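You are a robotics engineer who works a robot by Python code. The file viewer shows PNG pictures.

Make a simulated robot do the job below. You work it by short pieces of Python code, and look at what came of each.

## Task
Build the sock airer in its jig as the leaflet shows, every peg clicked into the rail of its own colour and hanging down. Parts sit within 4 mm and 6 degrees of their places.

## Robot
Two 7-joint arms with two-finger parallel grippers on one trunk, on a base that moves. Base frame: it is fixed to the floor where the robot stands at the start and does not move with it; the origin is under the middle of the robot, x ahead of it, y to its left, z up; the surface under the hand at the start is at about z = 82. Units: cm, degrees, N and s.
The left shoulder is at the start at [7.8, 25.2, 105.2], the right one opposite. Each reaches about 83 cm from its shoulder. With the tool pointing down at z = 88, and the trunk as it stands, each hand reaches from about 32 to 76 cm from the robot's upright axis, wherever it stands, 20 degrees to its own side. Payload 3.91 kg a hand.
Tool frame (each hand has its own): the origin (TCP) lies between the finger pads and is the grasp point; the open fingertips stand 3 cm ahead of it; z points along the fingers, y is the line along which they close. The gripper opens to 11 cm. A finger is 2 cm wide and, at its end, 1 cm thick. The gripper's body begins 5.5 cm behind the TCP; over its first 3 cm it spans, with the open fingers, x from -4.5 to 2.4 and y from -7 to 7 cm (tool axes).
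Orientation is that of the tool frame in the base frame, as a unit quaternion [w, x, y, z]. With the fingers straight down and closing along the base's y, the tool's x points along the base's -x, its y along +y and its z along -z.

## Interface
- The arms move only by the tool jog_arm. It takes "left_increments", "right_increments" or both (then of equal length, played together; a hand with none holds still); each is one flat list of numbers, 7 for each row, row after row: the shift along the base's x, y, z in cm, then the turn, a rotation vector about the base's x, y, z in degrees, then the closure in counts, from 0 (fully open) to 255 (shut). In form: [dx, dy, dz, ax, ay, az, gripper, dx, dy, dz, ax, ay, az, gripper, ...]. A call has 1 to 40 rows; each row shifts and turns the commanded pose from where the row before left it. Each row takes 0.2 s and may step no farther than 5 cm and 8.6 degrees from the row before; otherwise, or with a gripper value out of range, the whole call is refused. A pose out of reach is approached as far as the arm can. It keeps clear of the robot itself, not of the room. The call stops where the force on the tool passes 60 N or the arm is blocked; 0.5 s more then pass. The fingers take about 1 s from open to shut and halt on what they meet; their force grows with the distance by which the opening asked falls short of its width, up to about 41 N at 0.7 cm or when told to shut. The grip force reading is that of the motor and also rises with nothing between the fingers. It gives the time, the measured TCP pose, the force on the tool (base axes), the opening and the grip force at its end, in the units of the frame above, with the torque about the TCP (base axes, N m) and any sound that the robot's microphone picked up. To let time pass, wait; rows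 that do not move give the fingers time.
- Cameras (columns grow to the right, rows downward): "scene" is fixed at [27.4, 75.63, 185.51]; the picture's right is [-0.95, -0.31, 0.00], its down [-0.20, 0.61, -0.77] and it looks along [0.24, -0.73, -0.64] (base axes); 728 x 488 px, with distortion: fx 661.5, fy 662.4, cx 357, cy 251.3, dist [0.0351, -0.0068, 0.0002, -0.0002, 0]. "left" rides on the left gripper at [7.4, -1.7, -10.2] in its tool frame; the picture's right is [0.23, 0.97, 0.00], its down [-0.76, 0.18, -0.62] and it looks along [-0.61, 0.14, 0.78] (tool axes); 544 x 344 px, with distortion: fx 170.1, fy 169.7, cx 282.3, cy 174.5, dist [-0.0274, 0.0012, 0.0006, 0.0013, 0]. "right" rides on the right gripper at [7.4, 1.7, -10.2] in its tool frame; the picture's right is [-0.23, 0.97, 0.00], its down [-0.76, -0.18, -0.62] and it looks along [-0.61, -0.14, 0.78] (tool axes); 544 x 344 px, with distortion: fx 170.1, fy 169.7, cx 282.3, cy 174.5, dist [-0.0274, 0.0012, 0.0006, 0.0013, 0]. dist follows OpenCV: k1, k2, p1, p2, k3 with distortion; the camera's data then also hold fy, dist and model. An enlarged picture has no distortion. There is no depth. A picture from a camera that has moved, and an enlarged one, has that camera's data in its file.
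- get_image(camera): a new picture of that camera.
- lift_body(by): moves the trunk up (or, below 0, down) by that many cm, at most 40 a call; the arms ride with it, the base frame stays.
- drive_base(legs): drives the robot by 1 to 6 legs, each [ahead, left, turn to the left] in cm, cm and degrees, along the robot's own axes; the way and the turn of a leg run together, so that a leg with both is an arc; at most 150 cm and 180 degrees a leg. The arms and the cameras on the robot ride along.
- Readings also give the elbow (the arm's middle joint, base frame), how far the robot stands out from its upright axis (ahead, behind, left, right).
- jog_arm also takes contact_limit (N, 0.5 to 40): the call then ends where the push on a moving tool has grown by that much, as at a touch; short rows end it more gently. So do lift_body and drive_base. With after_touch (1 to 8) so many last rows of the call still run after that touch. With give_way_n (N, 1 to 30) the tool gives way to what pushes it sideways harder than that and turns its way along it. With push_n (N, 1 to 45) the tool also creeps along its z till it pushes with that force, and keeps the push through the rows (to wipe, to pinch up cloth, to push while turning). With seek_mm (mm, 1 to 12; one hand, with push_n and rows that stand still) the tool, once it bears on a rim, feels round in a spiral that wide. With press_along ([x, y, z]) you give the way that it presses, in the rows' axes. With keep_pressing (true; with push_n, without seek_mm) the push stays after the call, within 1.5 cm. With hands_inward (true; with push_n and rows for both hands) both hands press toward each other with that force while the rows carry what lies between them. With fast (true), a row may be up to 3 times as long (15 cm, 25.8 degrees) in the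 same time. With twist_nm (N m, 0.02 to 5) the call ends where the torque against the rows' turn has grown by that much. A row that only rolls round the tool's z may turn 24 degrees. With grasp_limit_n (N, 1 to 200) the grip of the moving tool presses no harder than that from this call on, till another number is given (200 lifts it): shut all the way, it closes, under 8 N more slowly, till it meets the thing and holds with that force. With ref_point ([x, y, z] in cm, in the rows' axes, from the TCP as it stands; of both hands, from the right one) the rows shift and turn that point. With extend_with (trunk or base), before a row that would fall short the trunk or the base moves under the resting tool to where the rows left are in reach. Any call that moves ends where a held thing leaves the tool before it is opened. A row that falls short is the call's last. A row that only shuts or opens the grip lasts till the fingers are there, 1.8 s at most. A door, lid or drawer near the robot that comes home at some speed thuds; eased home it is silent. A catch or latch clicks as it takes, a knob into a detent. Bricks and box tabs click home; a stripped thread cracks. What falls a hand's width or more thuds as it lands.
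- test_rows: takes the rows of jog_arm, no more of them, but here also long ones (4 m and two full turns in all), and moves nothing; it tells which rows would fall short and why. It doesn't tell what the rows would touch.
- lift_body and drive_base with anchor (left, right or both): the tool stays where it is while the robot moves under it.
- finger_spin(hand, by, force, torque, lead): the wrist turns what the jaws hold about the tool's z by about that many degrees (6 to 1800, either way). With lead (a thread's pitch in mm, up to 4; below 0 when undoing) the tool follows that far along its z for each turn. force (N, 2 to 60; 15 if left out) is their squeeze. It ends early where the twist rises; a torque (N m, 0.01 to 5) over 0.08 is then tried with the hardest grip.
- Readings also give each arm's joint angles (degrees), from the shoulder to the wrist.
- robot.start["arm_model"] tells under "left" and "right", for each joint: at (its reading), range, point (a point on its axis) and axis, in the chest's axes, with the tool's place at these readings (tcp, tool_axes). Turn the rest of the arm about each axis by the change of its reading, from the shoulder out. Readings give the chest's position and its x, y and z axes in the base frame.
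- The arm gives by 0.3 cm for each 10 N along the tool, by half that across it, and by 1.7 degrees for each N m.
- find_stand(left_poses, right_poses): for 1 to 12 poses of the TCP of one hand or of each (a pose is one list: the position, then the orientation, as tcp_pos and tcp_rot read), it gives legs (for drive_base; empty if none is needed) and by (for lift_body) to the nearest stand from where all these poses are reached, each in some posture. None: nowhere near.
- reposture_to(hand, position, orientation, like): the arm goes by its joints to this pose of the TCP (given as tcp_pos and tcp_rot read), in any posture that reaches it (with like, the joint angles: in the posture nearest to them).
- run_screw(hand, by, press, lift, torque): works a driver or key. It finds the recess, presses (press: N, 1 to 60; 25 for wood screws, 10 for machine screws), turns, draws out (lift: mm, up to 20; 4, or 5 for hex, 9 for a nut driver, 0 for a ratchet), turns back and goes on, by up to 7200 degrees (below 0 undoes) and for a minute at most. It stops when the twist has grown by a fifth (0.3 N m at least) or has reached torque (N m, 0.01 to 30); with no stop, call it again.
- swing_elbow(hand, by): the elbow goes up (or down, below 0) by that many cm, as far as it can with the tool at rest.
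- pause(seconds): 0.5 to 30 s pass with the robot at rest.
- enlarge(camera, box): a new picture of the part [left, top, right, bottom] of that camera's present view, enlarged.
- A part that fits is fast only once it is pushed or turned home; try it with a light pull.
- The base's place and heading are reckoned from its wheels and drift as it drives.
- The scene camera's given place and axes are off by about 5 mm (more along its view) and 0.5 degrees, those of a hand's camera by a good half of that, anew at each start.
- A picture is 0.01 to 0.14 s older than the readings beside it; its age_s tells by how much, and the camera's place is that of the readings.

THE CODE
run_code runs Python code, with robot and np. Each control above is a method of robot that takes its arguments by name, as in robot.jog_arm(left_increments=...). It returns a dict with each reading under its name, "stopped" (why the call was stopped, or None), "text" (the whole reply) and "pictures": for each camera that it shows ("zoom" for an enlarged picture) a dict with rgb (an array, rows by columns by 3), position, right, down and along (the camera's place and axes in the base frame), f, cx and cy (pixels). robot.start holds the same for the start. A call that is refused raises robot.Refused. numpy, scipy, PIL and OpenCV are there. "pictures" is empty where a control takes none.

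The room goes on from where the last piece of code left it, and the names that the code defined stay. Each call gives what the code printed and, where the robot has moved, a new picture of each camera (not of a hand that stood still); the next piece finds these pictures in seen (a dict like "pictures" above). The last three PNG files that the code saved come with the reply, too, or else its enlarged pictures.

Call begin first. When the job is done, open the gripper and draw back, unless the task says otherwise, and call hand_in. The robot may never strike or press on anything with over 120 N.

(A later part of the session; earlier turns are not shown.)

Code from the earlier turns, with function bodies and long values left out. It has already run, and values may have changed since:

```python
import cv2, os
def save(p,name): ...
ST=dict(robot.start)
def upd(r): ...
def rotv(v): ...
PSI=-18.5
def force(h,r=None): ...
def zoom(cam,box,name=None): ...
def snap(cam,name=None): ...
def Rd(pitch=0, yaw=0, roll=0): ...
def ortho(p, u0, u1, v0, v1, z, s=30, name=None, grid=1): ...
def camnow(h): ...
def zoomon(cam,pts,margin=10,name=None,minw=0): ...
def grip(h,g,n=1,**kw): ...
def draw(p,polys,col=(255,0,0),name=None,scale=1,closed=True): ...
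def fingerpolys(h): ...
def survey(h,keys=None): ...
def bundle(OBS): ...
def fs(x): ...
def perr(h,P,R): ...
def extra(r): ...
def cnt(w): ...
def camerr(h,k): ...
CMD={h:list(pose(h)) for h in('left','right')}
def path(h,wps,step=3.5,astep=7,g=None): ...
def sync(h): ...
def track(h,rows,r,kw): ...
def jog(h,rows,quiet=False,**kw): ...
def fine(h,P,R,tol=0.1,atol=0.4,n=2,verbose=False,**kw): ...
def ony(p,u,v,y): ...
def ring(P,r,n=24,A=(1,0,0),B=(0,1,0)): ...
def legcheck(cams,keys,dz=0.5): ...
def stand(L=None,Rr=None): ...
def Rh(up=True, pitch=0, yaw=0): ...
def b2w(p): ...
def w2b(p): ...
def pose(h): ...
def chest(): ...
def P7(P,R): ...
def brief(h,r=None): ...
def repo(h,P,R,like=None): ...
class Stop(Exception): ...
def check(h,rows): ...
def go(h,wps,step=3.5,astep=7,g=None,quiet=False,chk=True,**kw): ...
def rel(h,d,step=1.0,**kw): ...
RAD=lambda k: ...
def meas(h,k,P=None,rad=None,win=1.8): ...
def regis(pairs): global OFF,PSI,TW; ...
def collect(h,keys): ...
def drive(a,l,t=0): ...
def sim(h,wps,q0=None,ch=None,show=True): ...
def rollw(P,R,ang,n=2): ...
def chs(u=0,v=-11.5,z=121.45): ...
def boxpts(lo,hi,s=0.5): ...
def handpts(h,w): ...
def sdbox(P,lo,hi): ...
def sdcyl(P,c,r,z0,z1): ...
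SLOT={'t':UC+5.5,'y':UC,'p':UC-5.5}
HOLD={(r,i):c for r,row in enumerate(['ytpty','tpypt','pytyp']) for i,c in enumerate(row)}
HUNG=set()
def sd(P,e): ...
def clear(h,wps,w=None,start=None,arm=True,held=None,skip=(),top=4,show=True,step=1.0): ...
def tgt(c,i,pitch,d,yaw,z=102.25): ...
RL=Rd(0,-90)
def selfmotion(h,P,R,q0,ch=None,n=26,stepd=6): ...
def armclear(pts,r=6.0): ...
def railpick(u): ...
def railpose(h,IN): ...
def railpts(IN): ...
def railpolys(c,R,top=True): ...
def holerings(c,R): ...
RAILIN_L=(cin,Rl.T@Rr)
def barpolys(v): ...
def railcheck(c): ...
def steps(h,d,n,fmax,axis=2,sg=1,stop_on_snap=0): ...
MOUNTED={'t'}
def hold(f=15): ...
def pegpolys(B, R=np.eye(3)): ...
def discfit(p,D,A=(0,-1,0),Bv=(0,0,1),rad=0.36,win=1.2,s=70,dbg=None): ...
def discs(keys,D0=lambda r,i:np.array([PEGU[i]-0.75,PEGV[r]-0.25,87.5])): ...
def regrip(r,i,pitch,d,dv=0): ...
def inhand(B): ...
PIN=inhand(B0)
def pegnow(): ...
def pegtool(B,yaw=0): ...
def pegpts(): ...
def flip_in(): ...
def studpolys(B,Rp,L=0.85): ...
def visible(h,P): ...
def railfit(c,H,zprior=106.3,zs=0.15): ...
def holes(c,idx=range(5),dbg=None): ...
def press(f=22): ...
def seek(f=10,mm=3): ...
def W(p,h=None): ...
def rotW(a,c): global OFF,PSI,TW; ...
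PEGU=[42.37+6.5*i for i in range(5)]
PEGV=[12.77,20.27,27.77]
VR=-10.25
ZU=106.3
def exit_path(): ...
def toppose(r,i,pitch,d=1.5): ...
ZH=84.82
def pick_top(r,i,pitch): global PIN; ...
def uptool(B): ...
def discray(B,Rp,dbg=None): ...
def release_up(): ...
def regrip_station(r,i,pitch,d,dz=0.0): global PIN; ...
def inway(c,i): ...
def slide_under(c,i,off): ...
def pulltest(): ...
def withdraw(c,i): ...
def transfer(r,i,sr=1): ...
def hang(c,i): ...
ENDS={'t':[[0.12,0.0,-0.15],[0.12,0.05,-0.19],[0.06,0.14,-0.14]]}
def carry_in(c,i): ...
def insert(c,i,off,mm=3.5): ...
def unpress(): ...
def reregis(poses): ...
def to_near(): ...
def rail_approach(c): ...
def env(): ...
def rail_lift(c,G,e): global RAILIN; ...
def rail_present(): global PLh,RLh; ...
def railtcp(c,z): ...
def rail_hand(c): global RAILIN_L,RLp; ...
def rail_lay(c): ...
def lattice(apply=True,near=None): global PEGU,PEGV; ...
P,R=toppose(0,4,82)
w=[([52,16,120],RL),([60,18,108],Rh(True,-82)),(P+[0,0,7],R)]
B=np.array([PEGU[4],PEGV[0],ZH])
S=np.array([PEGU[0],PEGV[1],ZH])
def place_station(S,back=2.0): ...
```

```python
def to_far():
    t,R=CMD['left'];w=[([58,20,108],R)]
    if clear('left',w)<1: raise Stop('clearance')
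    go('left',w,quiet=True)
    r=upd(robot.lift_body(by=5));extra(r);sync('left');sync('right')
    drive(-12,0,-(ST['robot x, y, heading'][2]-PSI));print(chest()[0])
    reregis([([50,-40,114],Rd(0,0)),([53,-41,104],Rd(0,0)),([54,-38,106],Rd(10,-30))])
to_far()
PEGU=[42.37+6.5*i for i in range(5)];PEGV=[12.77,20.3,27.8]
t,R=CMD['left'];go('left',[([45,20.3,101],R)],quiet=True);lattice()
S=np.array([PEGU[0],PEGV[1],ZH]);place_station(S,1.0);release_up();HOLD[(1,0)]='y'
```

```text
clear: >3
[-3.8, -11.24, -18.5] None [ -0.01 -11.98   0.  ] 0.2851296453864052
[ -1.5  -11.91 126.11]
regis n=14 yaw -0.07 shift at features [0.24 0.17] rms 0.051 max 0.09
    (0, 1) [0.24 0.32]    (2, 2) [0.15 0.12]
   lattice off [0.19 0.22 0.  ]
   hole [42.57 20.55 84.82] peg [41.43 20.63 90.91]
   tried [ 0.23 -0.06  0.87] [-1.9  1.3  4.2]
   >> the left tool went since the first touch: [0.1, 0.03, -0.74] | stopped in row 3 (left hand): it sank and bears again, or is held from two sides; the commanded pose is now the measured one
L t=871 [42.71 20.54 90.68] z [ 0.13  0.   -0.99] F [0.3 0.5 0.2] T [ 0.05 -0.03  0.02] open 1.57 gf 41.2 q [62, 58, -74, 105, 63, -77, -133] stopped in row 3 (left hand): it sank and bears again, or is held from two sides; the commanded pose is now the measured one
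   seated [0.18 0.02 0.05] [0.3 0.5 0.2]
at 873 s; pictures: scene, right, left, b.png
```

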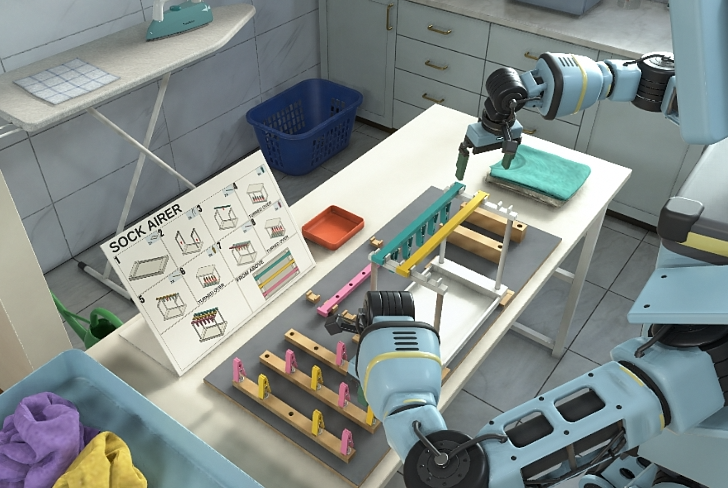

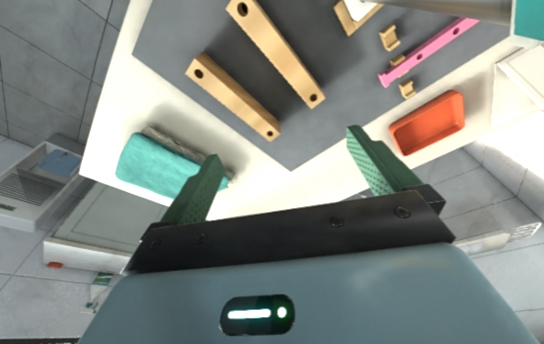

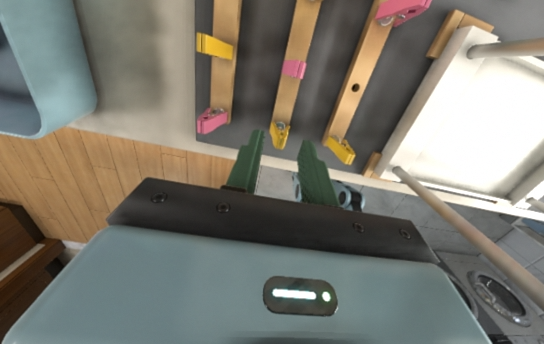

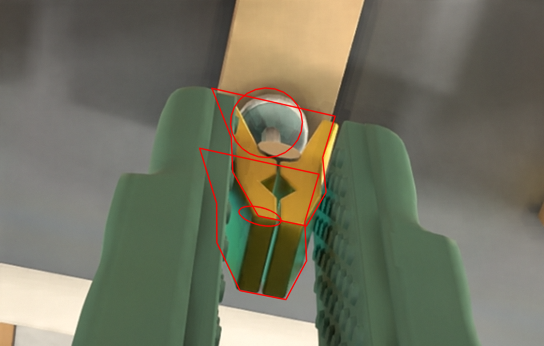

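```python
def press_on(c):
    w=[([50,-38,117],Rd(0,0)),([SLOT[c],-10.4,117],Rd(0,0)),([SLOT[c],-10.4,111.4],Rd(0,0))]
    if clear('right',w,0.1)<0.5: raise Stop('clearance')
    go('right',w,g=255,quiet=True);fine('right',*w[-1])
    rel('right',[0,0,-1.5],step=0.2,contact_limit=3,quiet=True)
    press(22);upd(robot.pause(seconds=0.6));brief('right')
    zt=pose('right')[0][2]-2.95;ims=[]
    for v in(3.9,-24.7):
        p=zoomon('right',[[SLOT[c],v,zt]],0,minw=90);ims.append(ortho(p,SLOT[c]-2,SLOT[c]+2,v-2,v+2,zt,100,grid=0.5))
    save(np.hstack(ims),'b.png')
press_on('y')
regrip_station(1,0,5,1.5,dz=-0.1)
```

```text
clear: finger-raily 0.9@2, finger-railt 3.8@2
   >> stopped in row 7 (right hand): the force on the tool changed by as much as was asked; the commanded pose now lies on the row's line, as far along as the tool got
R t=879 [ 47.64 -10.38 110.48] z [-0. -0. -1.] F [-0.5 -0.3 -0.1] T [0.   0.   0.02] open 0.0 gf 32.0 q [100, 7, -88, 76, -87, 93, -111] stopped in row 7 (right hand): the force on the tool changed by as much as was asked; the commanded pose now lies on the row's line, as far along as the tool got
R t=880 [ 47.61 -10.38 110.44] z [ 0.  0. -1.] F [ 0.7 -1.7 22.2] T [-0.06 -0.03  0.03] open 0.0 gf 32.1 q [100, 7, -88, 76, -88, 92, -111] 
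R t=881 [ 47.61 -10.38 110.45] z [ 0. -0. -1.] F [-0.1 -2.5 21.1] T [-0.05 -0.02  0.04] open 0.0 gf 32.1 q [100, 7, -88, 76, -88, 92, -111] 
clear: motor-board 1.7@2, motor-table 2.6@2, finger-strip1 2.7@2, finger-pegw20 3.4@2
   disc off [0.   0.03 0.19] min [0.09 0.02 0.13] 0.36 0.005 121 True
L t=888 [41.12 20.71 88.76] z [ 1.   -0.   -0.09] F [-0.4  0.1 -0.5] T [ 0.02 -0.    0.01] open 1.57 gf 41.5 q [27, 60, -75, 108, -64, -61, -57] 
   disc off [ 0.   -0.08 -0.15] min [-0.08 -0.07 -0.08] 0.37 0.006 95 True
PIN [-3.74  0.07  1.79]
at 891 s; pictures: scene, right, left, b.png, a.png
```

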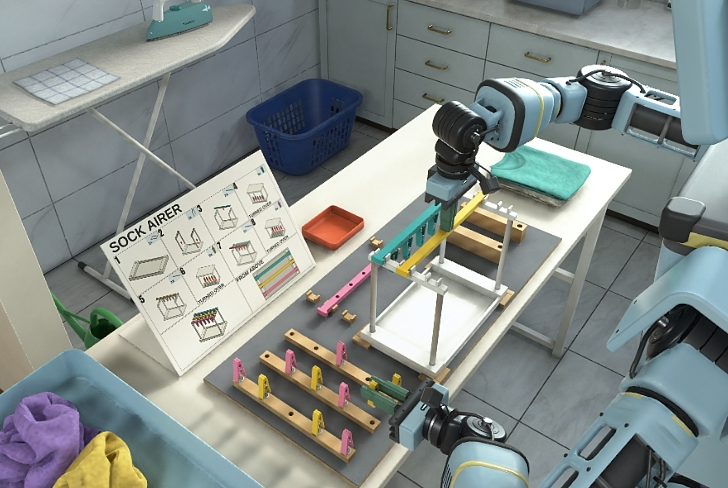

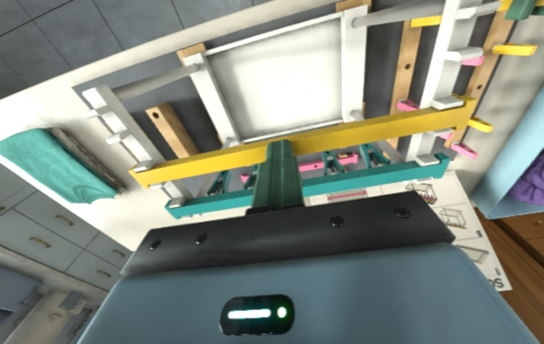

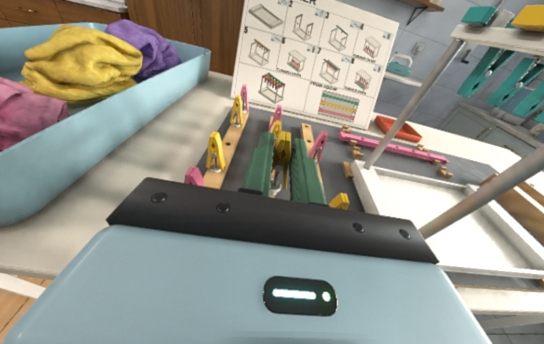

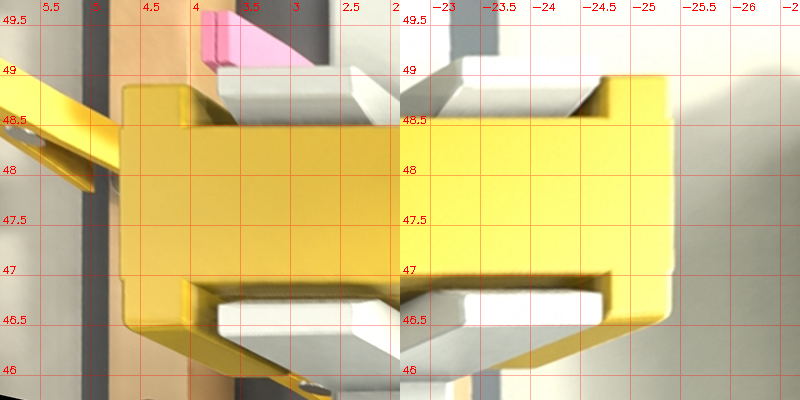

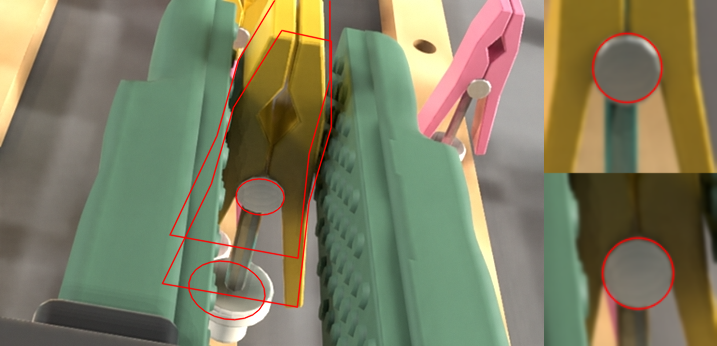

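```python
hang('y',2);brief('left')
```

```text
clear: held-raily 0.7@7, finger-legNL 2.0@4, held-barL 2.4@4, held-legNL 2.8@4
   holes [0, 3, 4] rail off [0.14 0.03 0.11] 0.045
   peg vs hole [ 0.17  0.26 -1.13] F [ 0.7 -0.8 -5.8] R [ 0.2 -0.3 21.7]
Traceback (most recent call last):
  File "code108", line 1, in <module>
    hang('y',2);brief('left')
    ~~~~^^^^^^^
  File "code93", line 2, in hang
    off=carry_in(c,i);slide_under(c,i,off)
                      ~~~~~~~~~~~^^^^^^^^^
  File "code86", line 43, in slide_under
    if np.linalg.norm(force('left'))>3.5: raise Stop('touching')
                                          ^^^^^^^^^^^^^^^^^^^^^^
Stop: touching
at 905 s; pictures: scene, left, 1487_zoom.png, 1488_zoom.png, 1489_zoom.png
```

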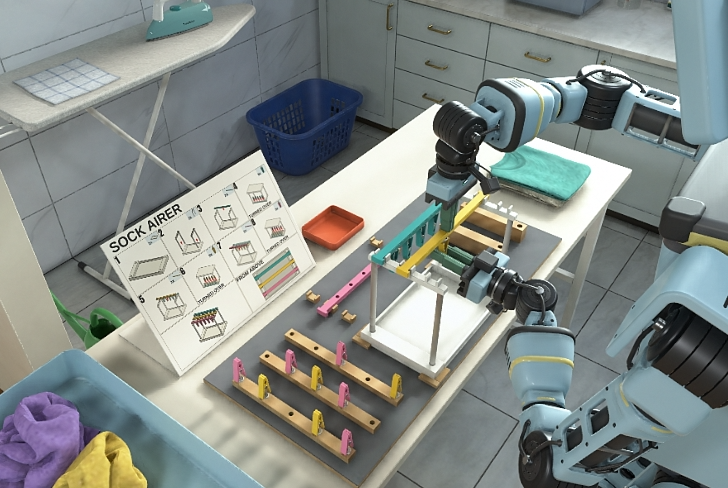

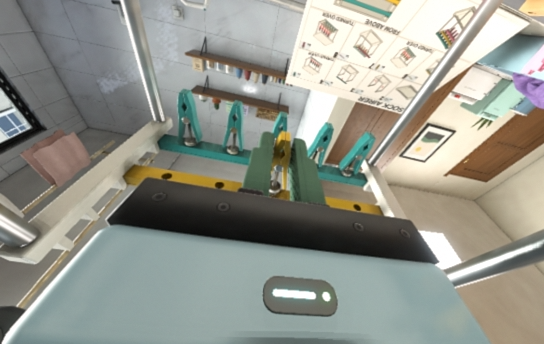

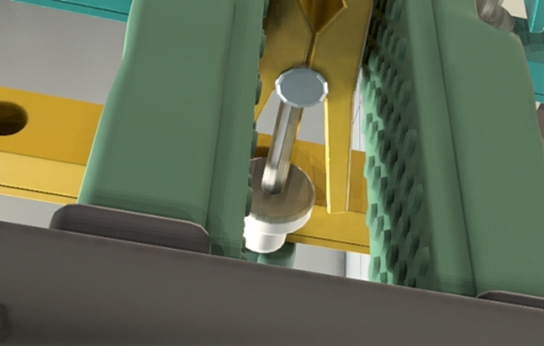

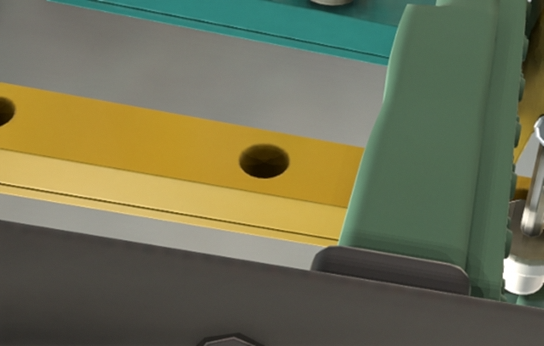

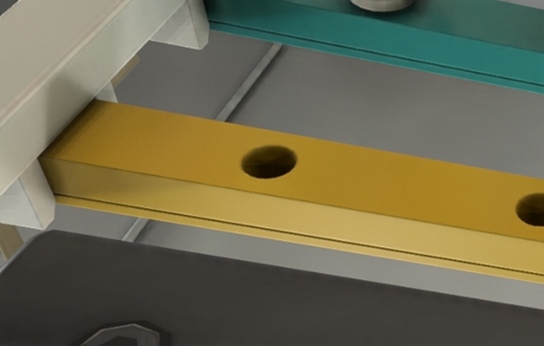

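```python
def aim(c,i,off):
    T=np.array([SLOT[c],VR+4.8*(2-i),ZU])+off*[1,1,0]
    for k in range(2):
        e=(T-pegnow()[0])*[1,1,0]
        if np.linalg.norm(e)<0.13: break
        rel('left',0.8*e,quiet=True);upd(robot.pause(seconds=0.5))
    print('   peg vs hole',pegnow()[0]-T,'F',force('left').round(1),'R',force('right').round(1))
def slide_under(c,i,off):
    yaw,A,Bw=inway(c,i);off=off*[1,1,0]
    w=[pegtool(np.array(b)+off,yaw) for b in Bw]
    P,R=w[-1];w.append((P+[0,0,0.2],R))
    go('left',w,step=0.6,quiet=True,chk=False);upd(robot.pause(seconds=0.5))
    if np.linalg.norm(force('left'))>3.5: raise Stop('touching')
    aim(c,i,off)
def finish(c,i,off):
    ok=insert(c,i,off)
    B,Rp=pegnow();draw(zoomon('left',[B-[0,0,2]],0,minw=100),pegpolys(B,Rp),name='a.png')
    if not ok: raise Stop('no snap')
    if not pulltest(): raise Stop('pull test')
    withdraw(c,i);zoom('scene',[360,170,520,300],'b.png')
def hang(c,i):
    off=carry_in(c,i);slide_under(c,i,off);finish(c,i,off)
off=np.array([0.12,0.03,0]);rel('left',[0,0,-0.5],step=0.25,quiet=True);upd(robot.pause(seconds=0.5));aim('y',2,off)
finish('y',2,off);brief('left')
```

```text
peg vs hole [ 0.05  0.09 -1.39] F [-0.5  0.3 -0.2] R [ 0.7 -1.8 22.8]
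   >> the left tool went since the first touch: [-0.13, -0.04, 0.79] | heard: snap | stopped in row 3 (left hand): it sank and bears again, or is held from two sides; the commanded pose is now the measured one
L t=911 [ 46.3  -10.32 102.17] z [1.   0.01 0.08] F [ 0.2 -0.5 -8.1] T [0.07 0.08 0.  ] open 1.56 gf 41.1 q [22, 6, -55, 104, -68, -59, 72] stopped in row 3 (left hand): it sank and bears again, or is held from two sides; the commanded pose is now the measured one
   end vs nominal [ 0.03 -0.04 -0.25] aimed [0.12 0.03 0.  ] R [-0.3 -0.3 21.4]
   pull [ 2.6 -0.1  5.3] moved -0.05
clear: finger-legNL 1.7@3, finger-raily 2.8@0, finger-hungt2 3.4@0, finger-hungwt2 3.5@0
L t=923 [ 43.13  20.44 103.87] z [ 1.  0. -0.] F [ 0.4 -1.   0.7] T [-0.04 -0.    0.01] open 2.73 gf 0.0 q [34, 71, -68, 129, -48, -61, -71]
at 923 s; pictures: scene, left, a.png, b.png
```

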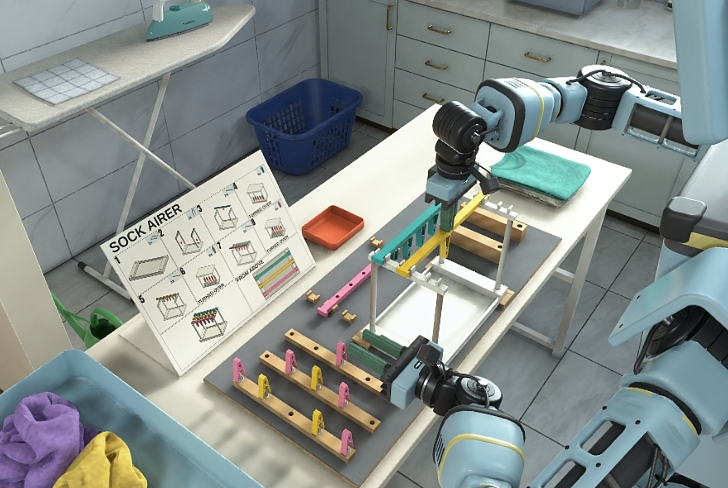

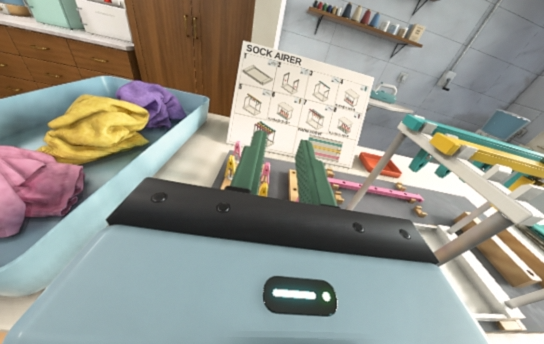

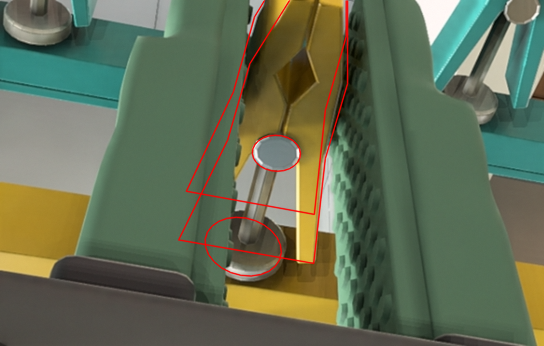

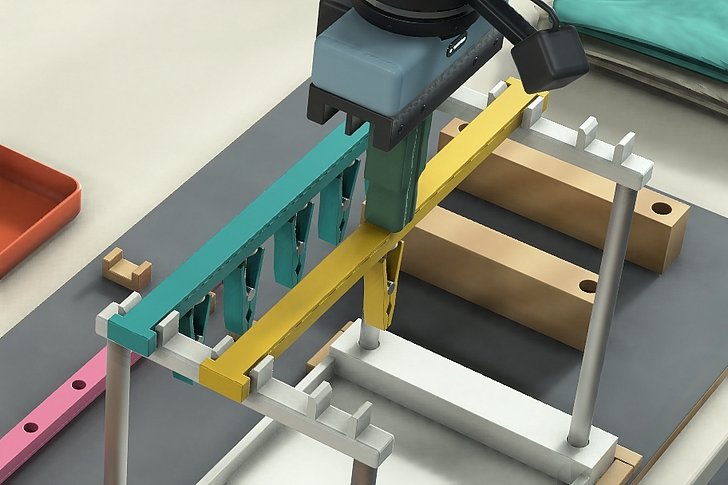

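```python
regrip_station(0,0,0,2.4,dz=0.0)
B,Rp=pegnow();zoomon('scene',[B+[0,0,3]],0,minw=120,name='b.png');
```

```text
clear: motor-board 1.4@2, motor-table 2.1@2, finger-strip0 2.9@2, body-board 3.3@2
   disc off [0.   0.11 0.06] min [0.03 0.11 0.04] 0.36 0.008 146 True
L t=929 [40.15 13.19 88.56] z [ 1. -0.  0.] F [-0.   0.1 -0.1] T [ 0.02 -0.03 -0.02] open 1.54 gf 41.5 q [25, 49, -76, 107, -69, -67, -64] 
   disc off [ 0.   -0.09 -0.17] min [-0.09 -0.08 -0.11] 0.37 0.003 119 True
PIN [-3.81  0.08  2.36]
at 932 s; pictures: scene, left, a.png, b.png
```

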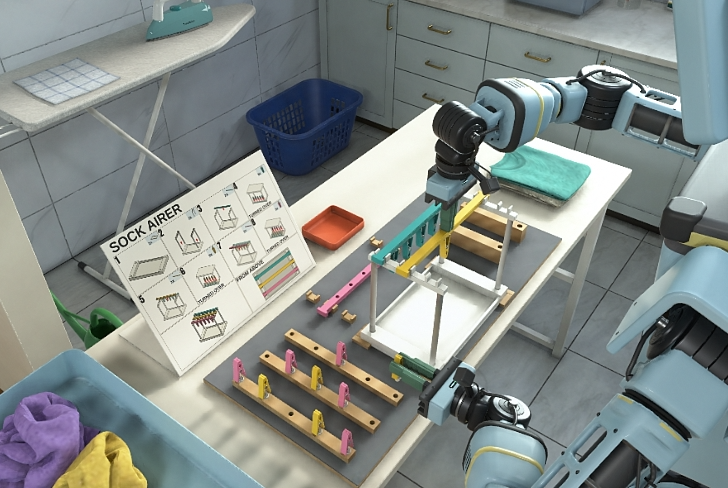

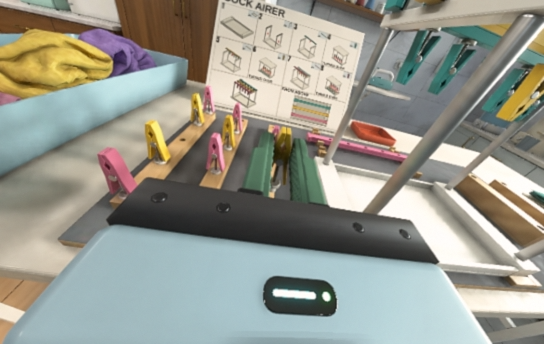

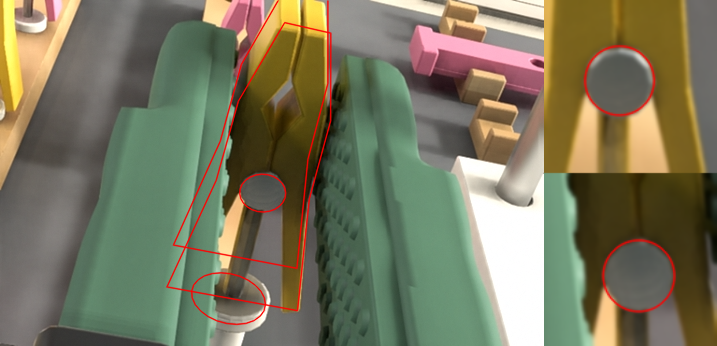

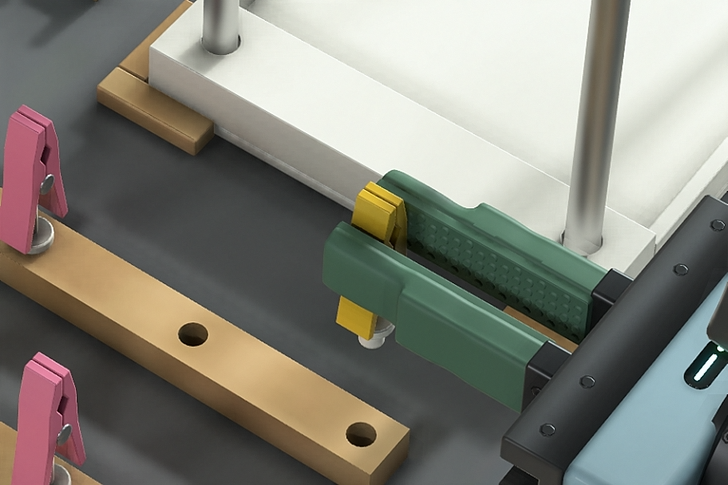

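```python
def carry_in(c,i,minc=0.3):
    yaw,A,Bw=inway(c,i)
    mid=[([39,VR,100.5],Rh(False,5,0))] if c=='t' else []
    w=flip_in()+mid+[pegtool(a,yaw) for a in A]
    w2=[pegtool(b,yaw) for b in Bw]
    if clear('left',w+w2,held=pegpts())<minc: raise Stop('clearance')
    go('left',w[:3],step=3,astep=8,quiet=True);go('left',w[3:-1],step=2.5,astep=5,quiet=True);go('left',w[-1:],step=1.2,astep=4,quiet=True)
    upd(robot.pause(seconds=0.5))
    if np.linalg.norm(force('left'))>3.5: raise Stop('touching')
    H=holes(c);off=None
    if H:
        C,e=railfit(c,H,106.35,0.1);off=C-[SLOT[c],VR,ZU];print('   holes',list(H),'rail off',off,round(e,3))
        if np.linalg.norm(off[:2])>0.6 or e>0.1: raise Stop('rail fit')
    if ENDS.get(c):
        pr=np.mean(ENDS[c],0)*[1,1,0];k=0 if off is None else (0.25 if len(H)==1 else 0.5)
        off=pr if off is None else pr+k*(off-pr)
    if off is None: raise Stop('no holes')
    return off*[1,1,0]
off=carry_in('y',4,0.25);slide_under('y',4,off);brief('left')
zoom('scene',[420,190,540,290],'a.png');
```

```text
clear: body-legNR 0.4@7, held-raily 0.7@7, motor-barR 0.7@7, motor-legNR 1.1@7
   holes [0, 1] rail off [ 0.58  0.32 -0.02] 0.031
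Traceback (most recent call last):
  File "code111", line 19, in <module>
    off=carry_in('y',4,0.25);slide_under('y',4,off);brief('left')
  File "code111", line 13, in carry_in
    if np.linalg.norm(off[:2])>0.6 or e>0.1: raise Stop('rail fit')
                                             ^^^^^^^^^^^^^^^^^^^^^^
Stop: rail fit
at 945 s; pictures: scene, left, 1529_zoom.png, 1530_zoom.png, 1531_zoom.png
```

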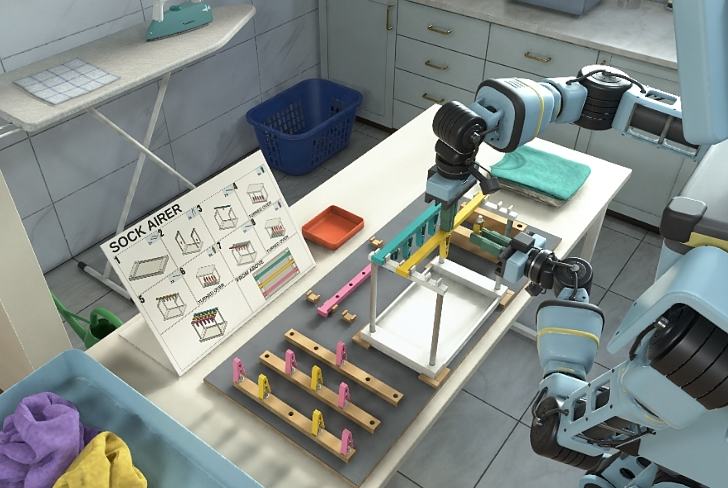

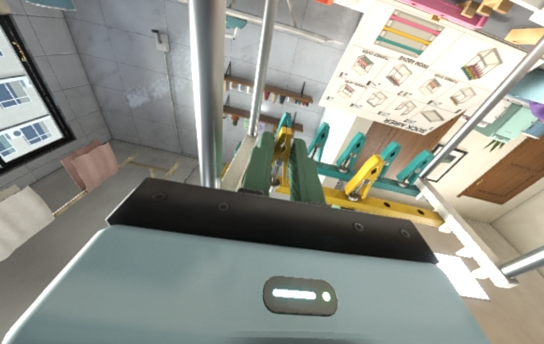

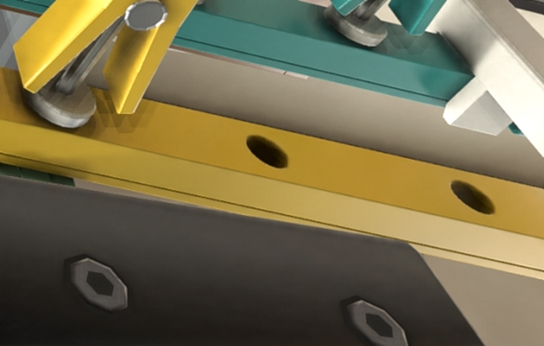

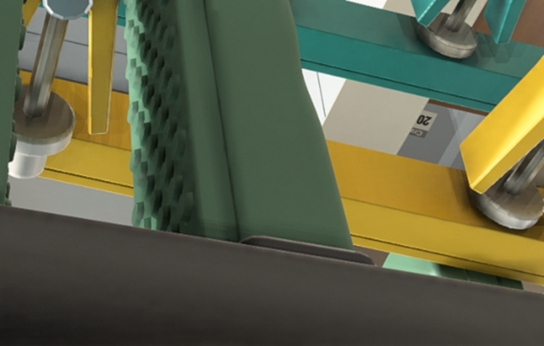

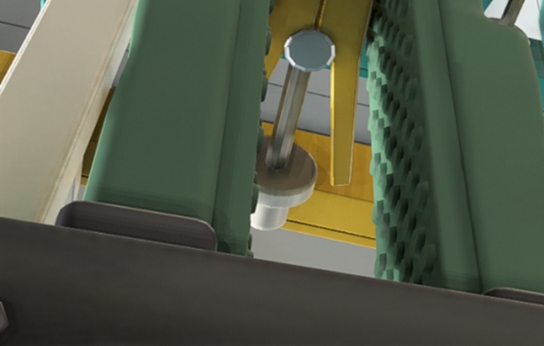

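```python
B,Rp=pegnow();print(B)
pr=zoomon('right',[B],0,minw=90);zt=pose('right')[0][2]-2.95
zb=B[2]+(zt-1.2-106.15);print(zt,zb)
a=ortho(pr,B[0]-2,B[0]+3,B[1]-2.5,B[1]+2.5,zb,90,grid=0.5);b=ortho(pr,B[0]-2,B[0]+3,B[1]-2.5,B[1]+2.5,zb+0.85,90,grid=0.5)
save(np.hstack([a,b]),'a.png')
```

```text
[ 45.68 -19.83 104.6 ]
107.55999999999997 104.8065941329366
at 945 s; pictures: a.png
```

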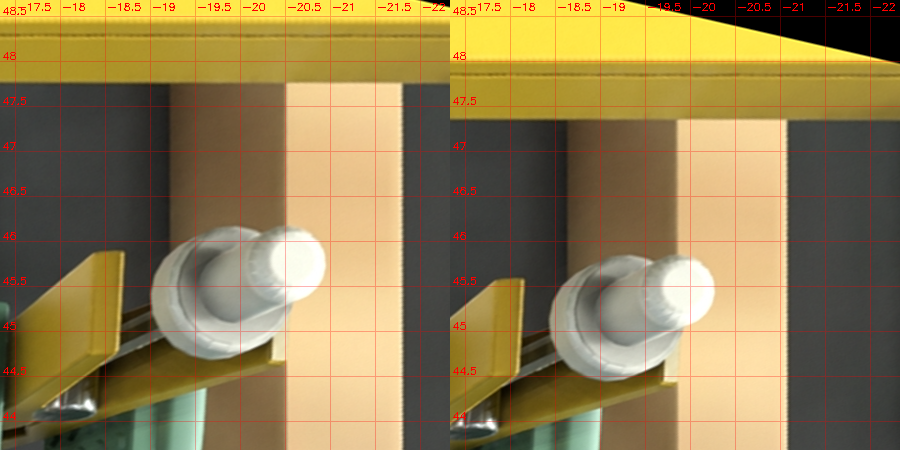

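```python
off=np.array([0.17,-0.03,0]);slide_under('y',4,off);zoom('scene',[420,190,540,290],'c.png');finish('y',4,off)
```

```text
peg vs hole [ 0.   -0.08 -1.51] F [ 0.4  0.7 -0.5] R [-0.2 -2.4 22.6]
   >> the left tool went since the first touch: [-0.05, 0.07, 0.86] | heard: snap | stopped in row 3 (left hand): it sank and bears again, or is held from two sides; the commanded pose is now the measured one
L t=951 [ 45.55 -19.7  102.27] z [ 1.   -0.06 -0.03] F [-1.  -0.2 -5.5] T [ 0.02  0.07 -0.03] open 1.54 gf 41.3 q [28, -4, -62, 96, -60, -65, 68] stopped in row 3 (left hand): it sank and bears again, or is held from two sides; the commanded pose is now the measured one
   end vs nominal [ 0.29  0.08 -0.3 ] aimed [ 0.17 -0.03  0.  ] R [ 1.9 -0.2 23. ]
   pull [-0.3  0.8  4.3] moved -0.03
clear: body-barR 0.1@0, body-legNR 0.2@0, motor-barR 0.8@0, finger-legNR 1.0@0
Traceback (most recent call last):
  File "code113", line 1, in <module>
    off=np.array([0.17,-0.03,0]);slide_under('y',4,off);zoom('scene',[420,190,540,290],'c.png');finish('y',4,off)
                                                                                                ~~~~~~^^^^^^^^^^^
  File "code109", line 20, in finish
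    withdraw(c,i);zoom('scene',[360,170,520,300],'b.png')
    ~~~~~~~~^^^^^
  File "code88", line 21, in withdraw
    if clear('left',w,skip=sk)<0.2 or clear('left',w,arm=False,show=False)<0.1: raise Stop('clearance')
                                                                                ^^^^^^^^^^^^^^^^^^^^^^^
Stop: clearance
at 954 s; pictures: scene, left, c.png, a.png
```

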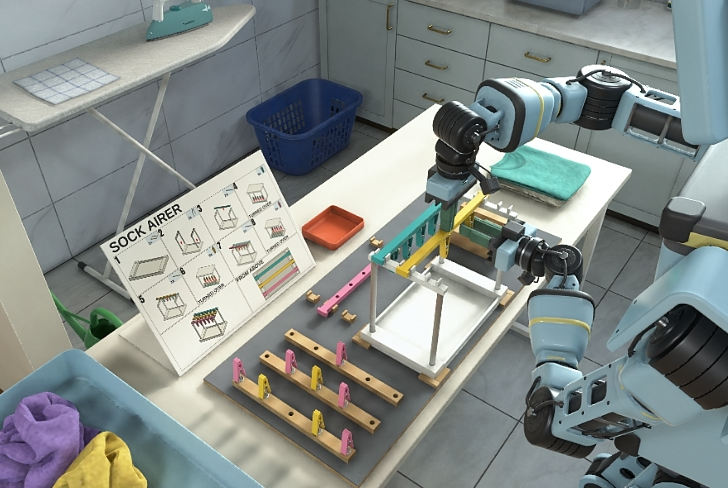

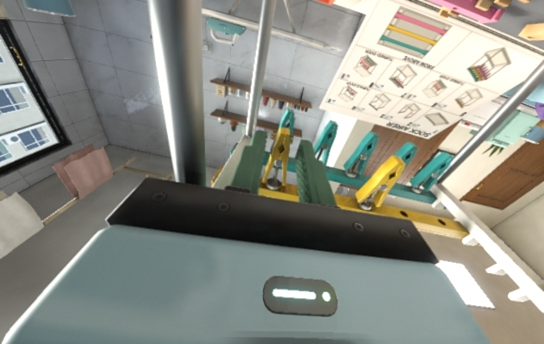

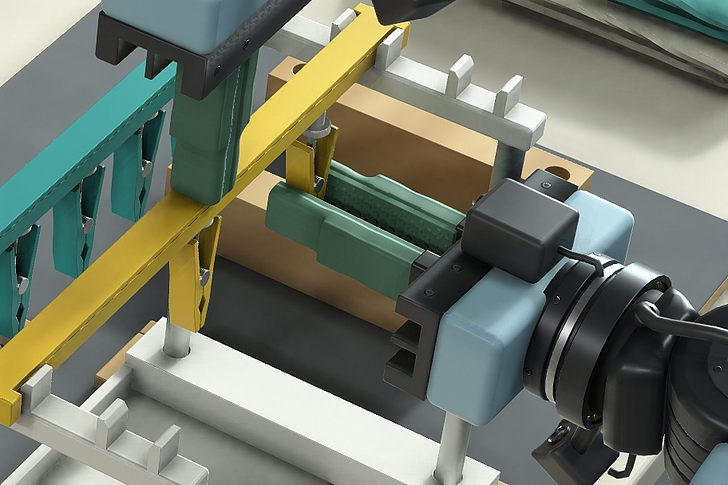

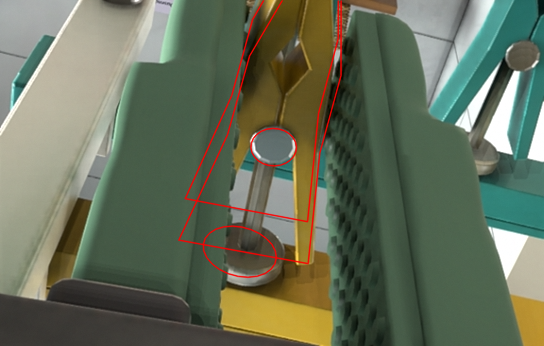

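```python
def withdraw(c,i):
    grip('left',cnt(2.7),n=2,quiet=True);sync('left');HUNG.add((c,i))
    t,R=CMD['left'];sg=np.sign(2-i)
    d=PIN[0][2];t1=t-(4.8-min(d,2.4))*R[:,2]-[0,0,0.6]
    w=[(t1,R)]
    if c=='y': w+=[([36,VR+np.clip(t[1]-VR,-8,8),100.5],Rh(False,0,0))]
    else: w+=[([35.5,t[1],100.5],Rh(False,0,0))]
    n=len(w);w+=exit_path()
    if clear('left',w[:1],show=False)<-0.15 or clear('left',w[1:],start=w[0])<0.4: raise Stop('clearance')
    go('left',w[:n-1],step=0.8,astep=3,quiet=True);go('left',w[n-1:],step=3.5,astep=8,quiet=True)
withdraw('y',4);zoom('scene',[360,170,520,300],'b.png');brief('left')
```

```text
clear: finger-legNR 1.0@0, finger-hungy4 1.2@0, finger-hungwy4 1.6@0, finger-legNL 1.7@2
L t=965 [ 42.95  20.34 104.12] z [ 1.   -0.01  0.01] F [0.2 0.9 0.3] T [0.04 0.01 0.02] open 2.77 gf 0.1 q [45, 72, -80, 129, -49, -64, -68]
at 965 s; pictures: scene, left, b.png
```

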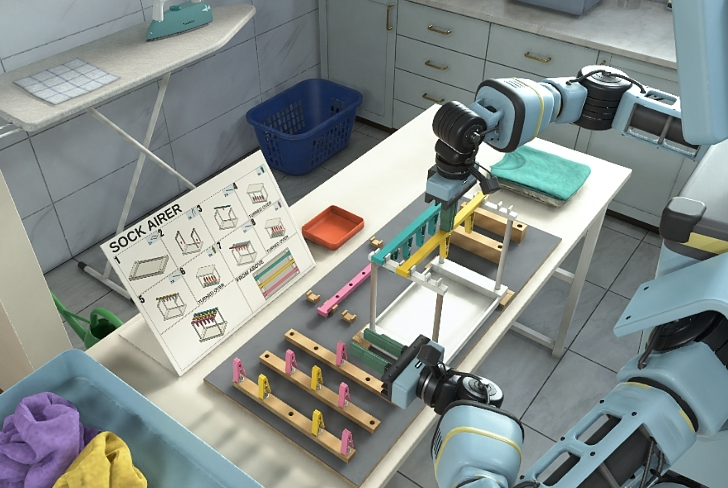

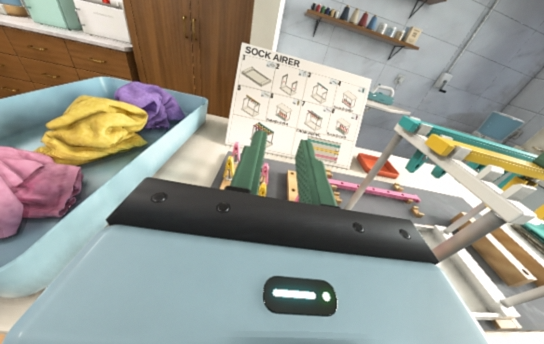

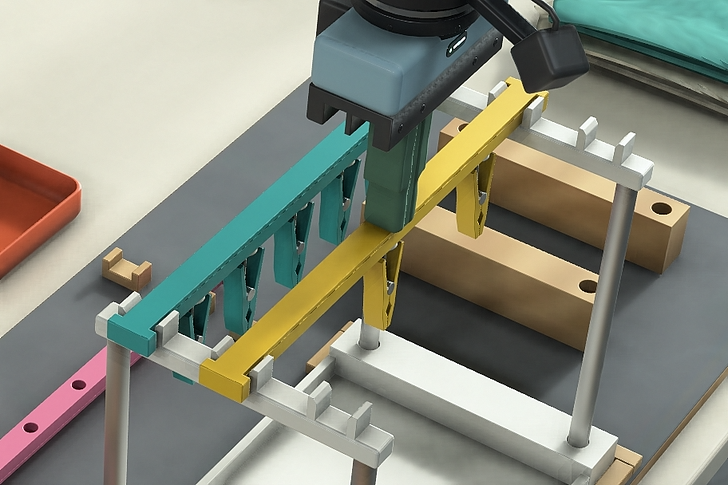

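```python
def transfer(r,i,sr=1):
    pitch={1:82,2:80,3:72,4:58}[i];P,R=toppose(r,i,pitch);c=HOLD[(r,i)]
    w=[([46,20,104],Rh(True,-40)),(P+[0,0,7],R)]
    if clear('left',w+[(P,R)],3.0,skip=('peg%d%d'%(r,i),'pegw%d%d'%(r,i)))<0.5: raise Stop('clearance')
    t=check('left',path('left',w+[(P,R)]))
    if t: raise Stop(t)
    go('left',w,g=cnt(3.0),step=3,astep=7,quiet=True)
    pick_top(r,i,pitch);os.replace('a.png','c.png')
    place_station(np.array([PEGU[0],PEGV[sr],ZH]),1.0 if pitch>78 else 2.5);release_up();HOLD[(sr,0)]=c
assert ('y',4) in HUNG and pose('left')[0][1]>15
transfer(2,1);regrip_station(1,0,0,2.45,dz=0.1)
```

```text
clear: finger-strip2 2.8@2, finger-peg11 3.8@2, finger-pegw11 3.9@2, finger-peg20 4.7@2
L t=972 [49.   28.15 90.99] z [ 0.15 -0.   -0.99] F [1.1 1.2 9.3] T [ 0.08 -0.01 -0.05] open 1.47 gf 41.2 q [70, 57, -80, 86, 72, -70, -149] 
   >> heard: thud | stopped in row 6 (left hand): the held thing left the tool; the commanded pose is now the measured one
L t=977 [41.66 20.33 97.15] z [ 0.14 -0.   -0.99] F [-0.1  0.3 -0.9] T [-0.02  0.03 -0.03] open 0.0 gf 27.8 q [74, 63, -80, 113, 70, -79, -129] stopped in row 6 (left hand): the held thing left the tool; the commanded pose is now the measured one
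   hole [42.64 20.52 84.82] peg [41.7  20.31 90.96]
   tried [0.04 0.1  0.54] [ 0.2 -0.2 -0.1]
   seated [-0.12  0.18 -0.17] [ 0.3 -0.2  0.8]
clear: motor-board 1.5@2, motor-table 2.2@2, finger-strip1 3.0@2, body-board 3.4@2
   disc off [ 0.   -1.05  0.52] min [ 0.08 -1.07  0.48] 0.73 0.017 9 False
Traceback (most recent call last):
  File "code115", line 11, in <module>
    transfer(2,1);regrip_station(1,0,0,2.45,dz=0.1)
                  ~~~~~~~~~~~~~~^^^^^^^^^^^^^^^^^^^
  File "code85", line 18, in regrip_station
    if o is None: save(np.hstack(dbg),'a.png');raise Stop('no disc')
                                               ^^^^^^^^^^^^^^^^^^^^^
Stop: no disc
at 989 s; pictures: scene, left, c.png, b.png, a.png
```

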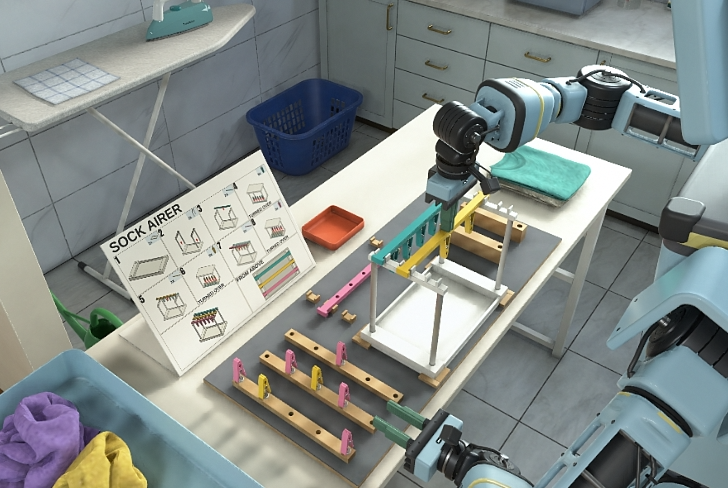

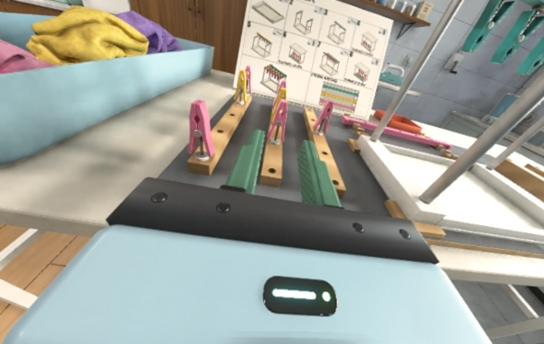

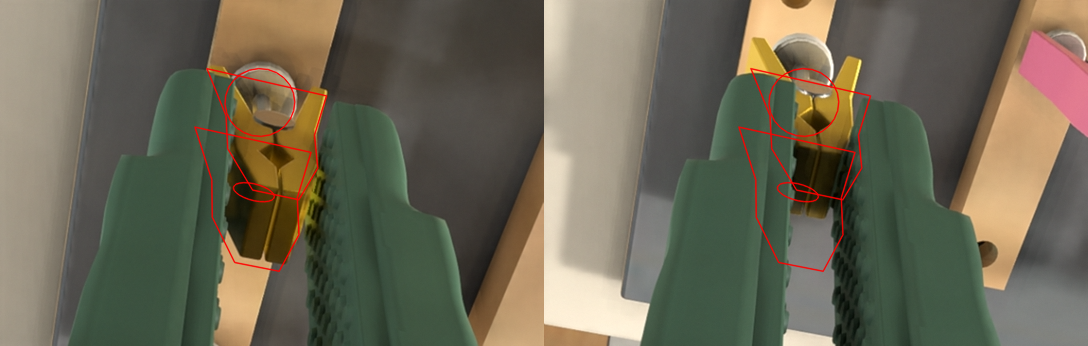

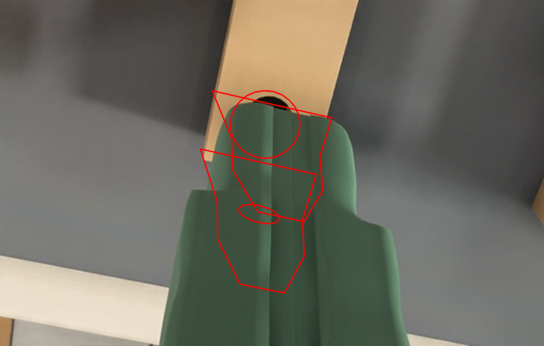

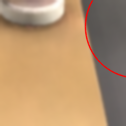

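```python
HOLD.pop((1,0),None)
_jog0=jog
def jog(h,rows,quiet=False,**kw):
    r=_jog0(h,rows,quiet,**kw)
    if 'left the tool' in r['text'] or 'thud' in r['text']: raise Stop('dropped')
    if r['stopped'] and not any(k in kw for k in('contact_limit','seek_mm','push_n')): raise Stop(r['stopped'])
    return r
zoom('scene',[200,290,480,488],'a.png')
sync('left');go('left',[([37,20.5,100],Rh(True,-10)),([44,20.5,110],Rh(True,-70))],g=0,step=2.5,astep=6)
upd(robot.pause(seconds=0.6));zoom('left',[100,0,440,215],'b.png');zoom('scene',[300,300,600,488],'c.png');
```

```text
L t=993 [ 43.81  20.44 109.95] z [ 0.34 -0.   -0.94] F [-0.3 -0.2  0.3] T [-0.02 -0.01  0.  ] open 10.97 gf 0.0 q [80, 65, -66, 119, 72, -88, -129]
at 993 s; pictures: scene, left, a.png, b.png, c.png
```

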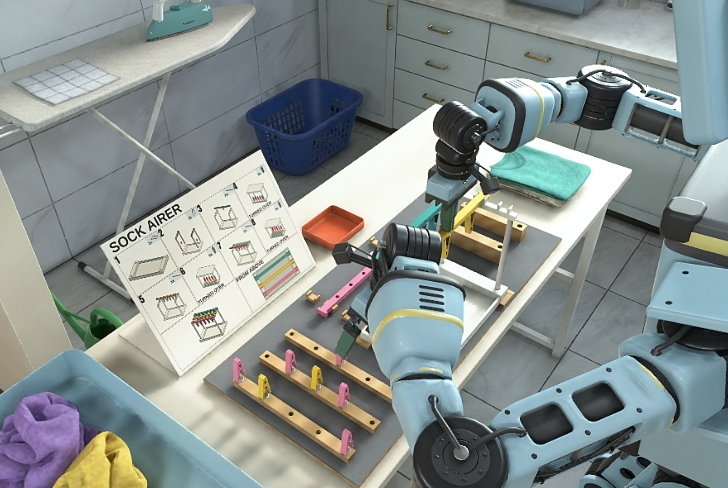

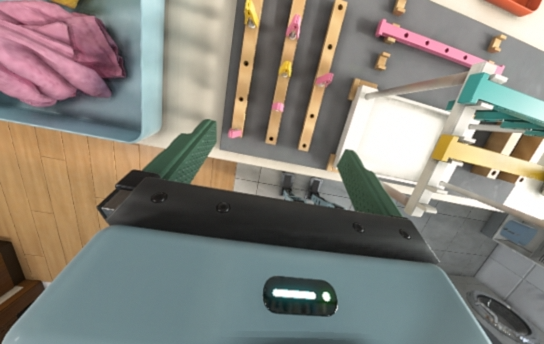

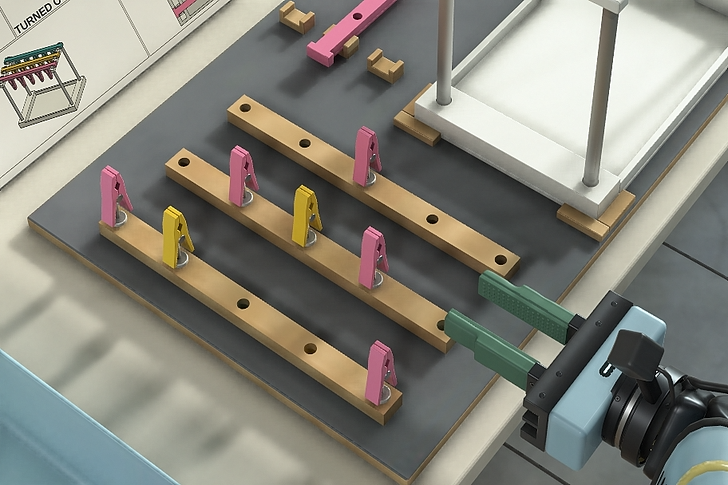

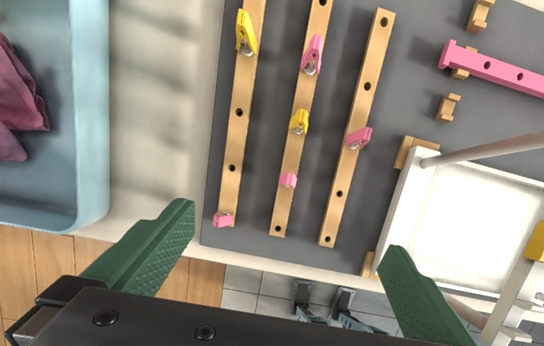

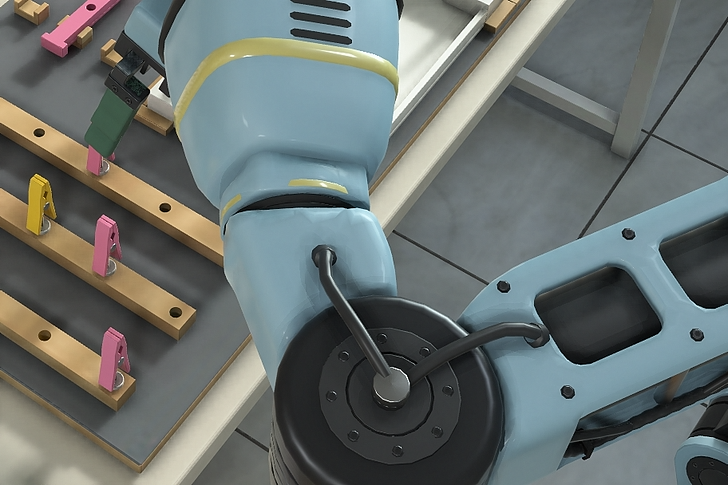

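```python
w=[([30,32,108],Rh(True,-85))];print(clear('left',w),check('left',path('left',w)))
go('left',w,step=3)
upd(robot.pause(seconds=0.6))
pf=snap('left');zoom('left',[170,60,380,200],'a.png');zoom('left',[0,0,270,190],'b.png');zoom('scene',[360,280,728,488],'c.png');
```

```text
clear: >3
3 None
L t=995 [ 29.88  32.04 108.12] z [ 0.09  0.   -1.  ] F [-0.8 -0.6 -0.5] T [0.01 0.   0.01] open 10.97 gf 0.2 q [73, 94, -65, 128, 89, -86, -146]
at 996 s; pictures: scene, left, a.png, b.png, c.png
```

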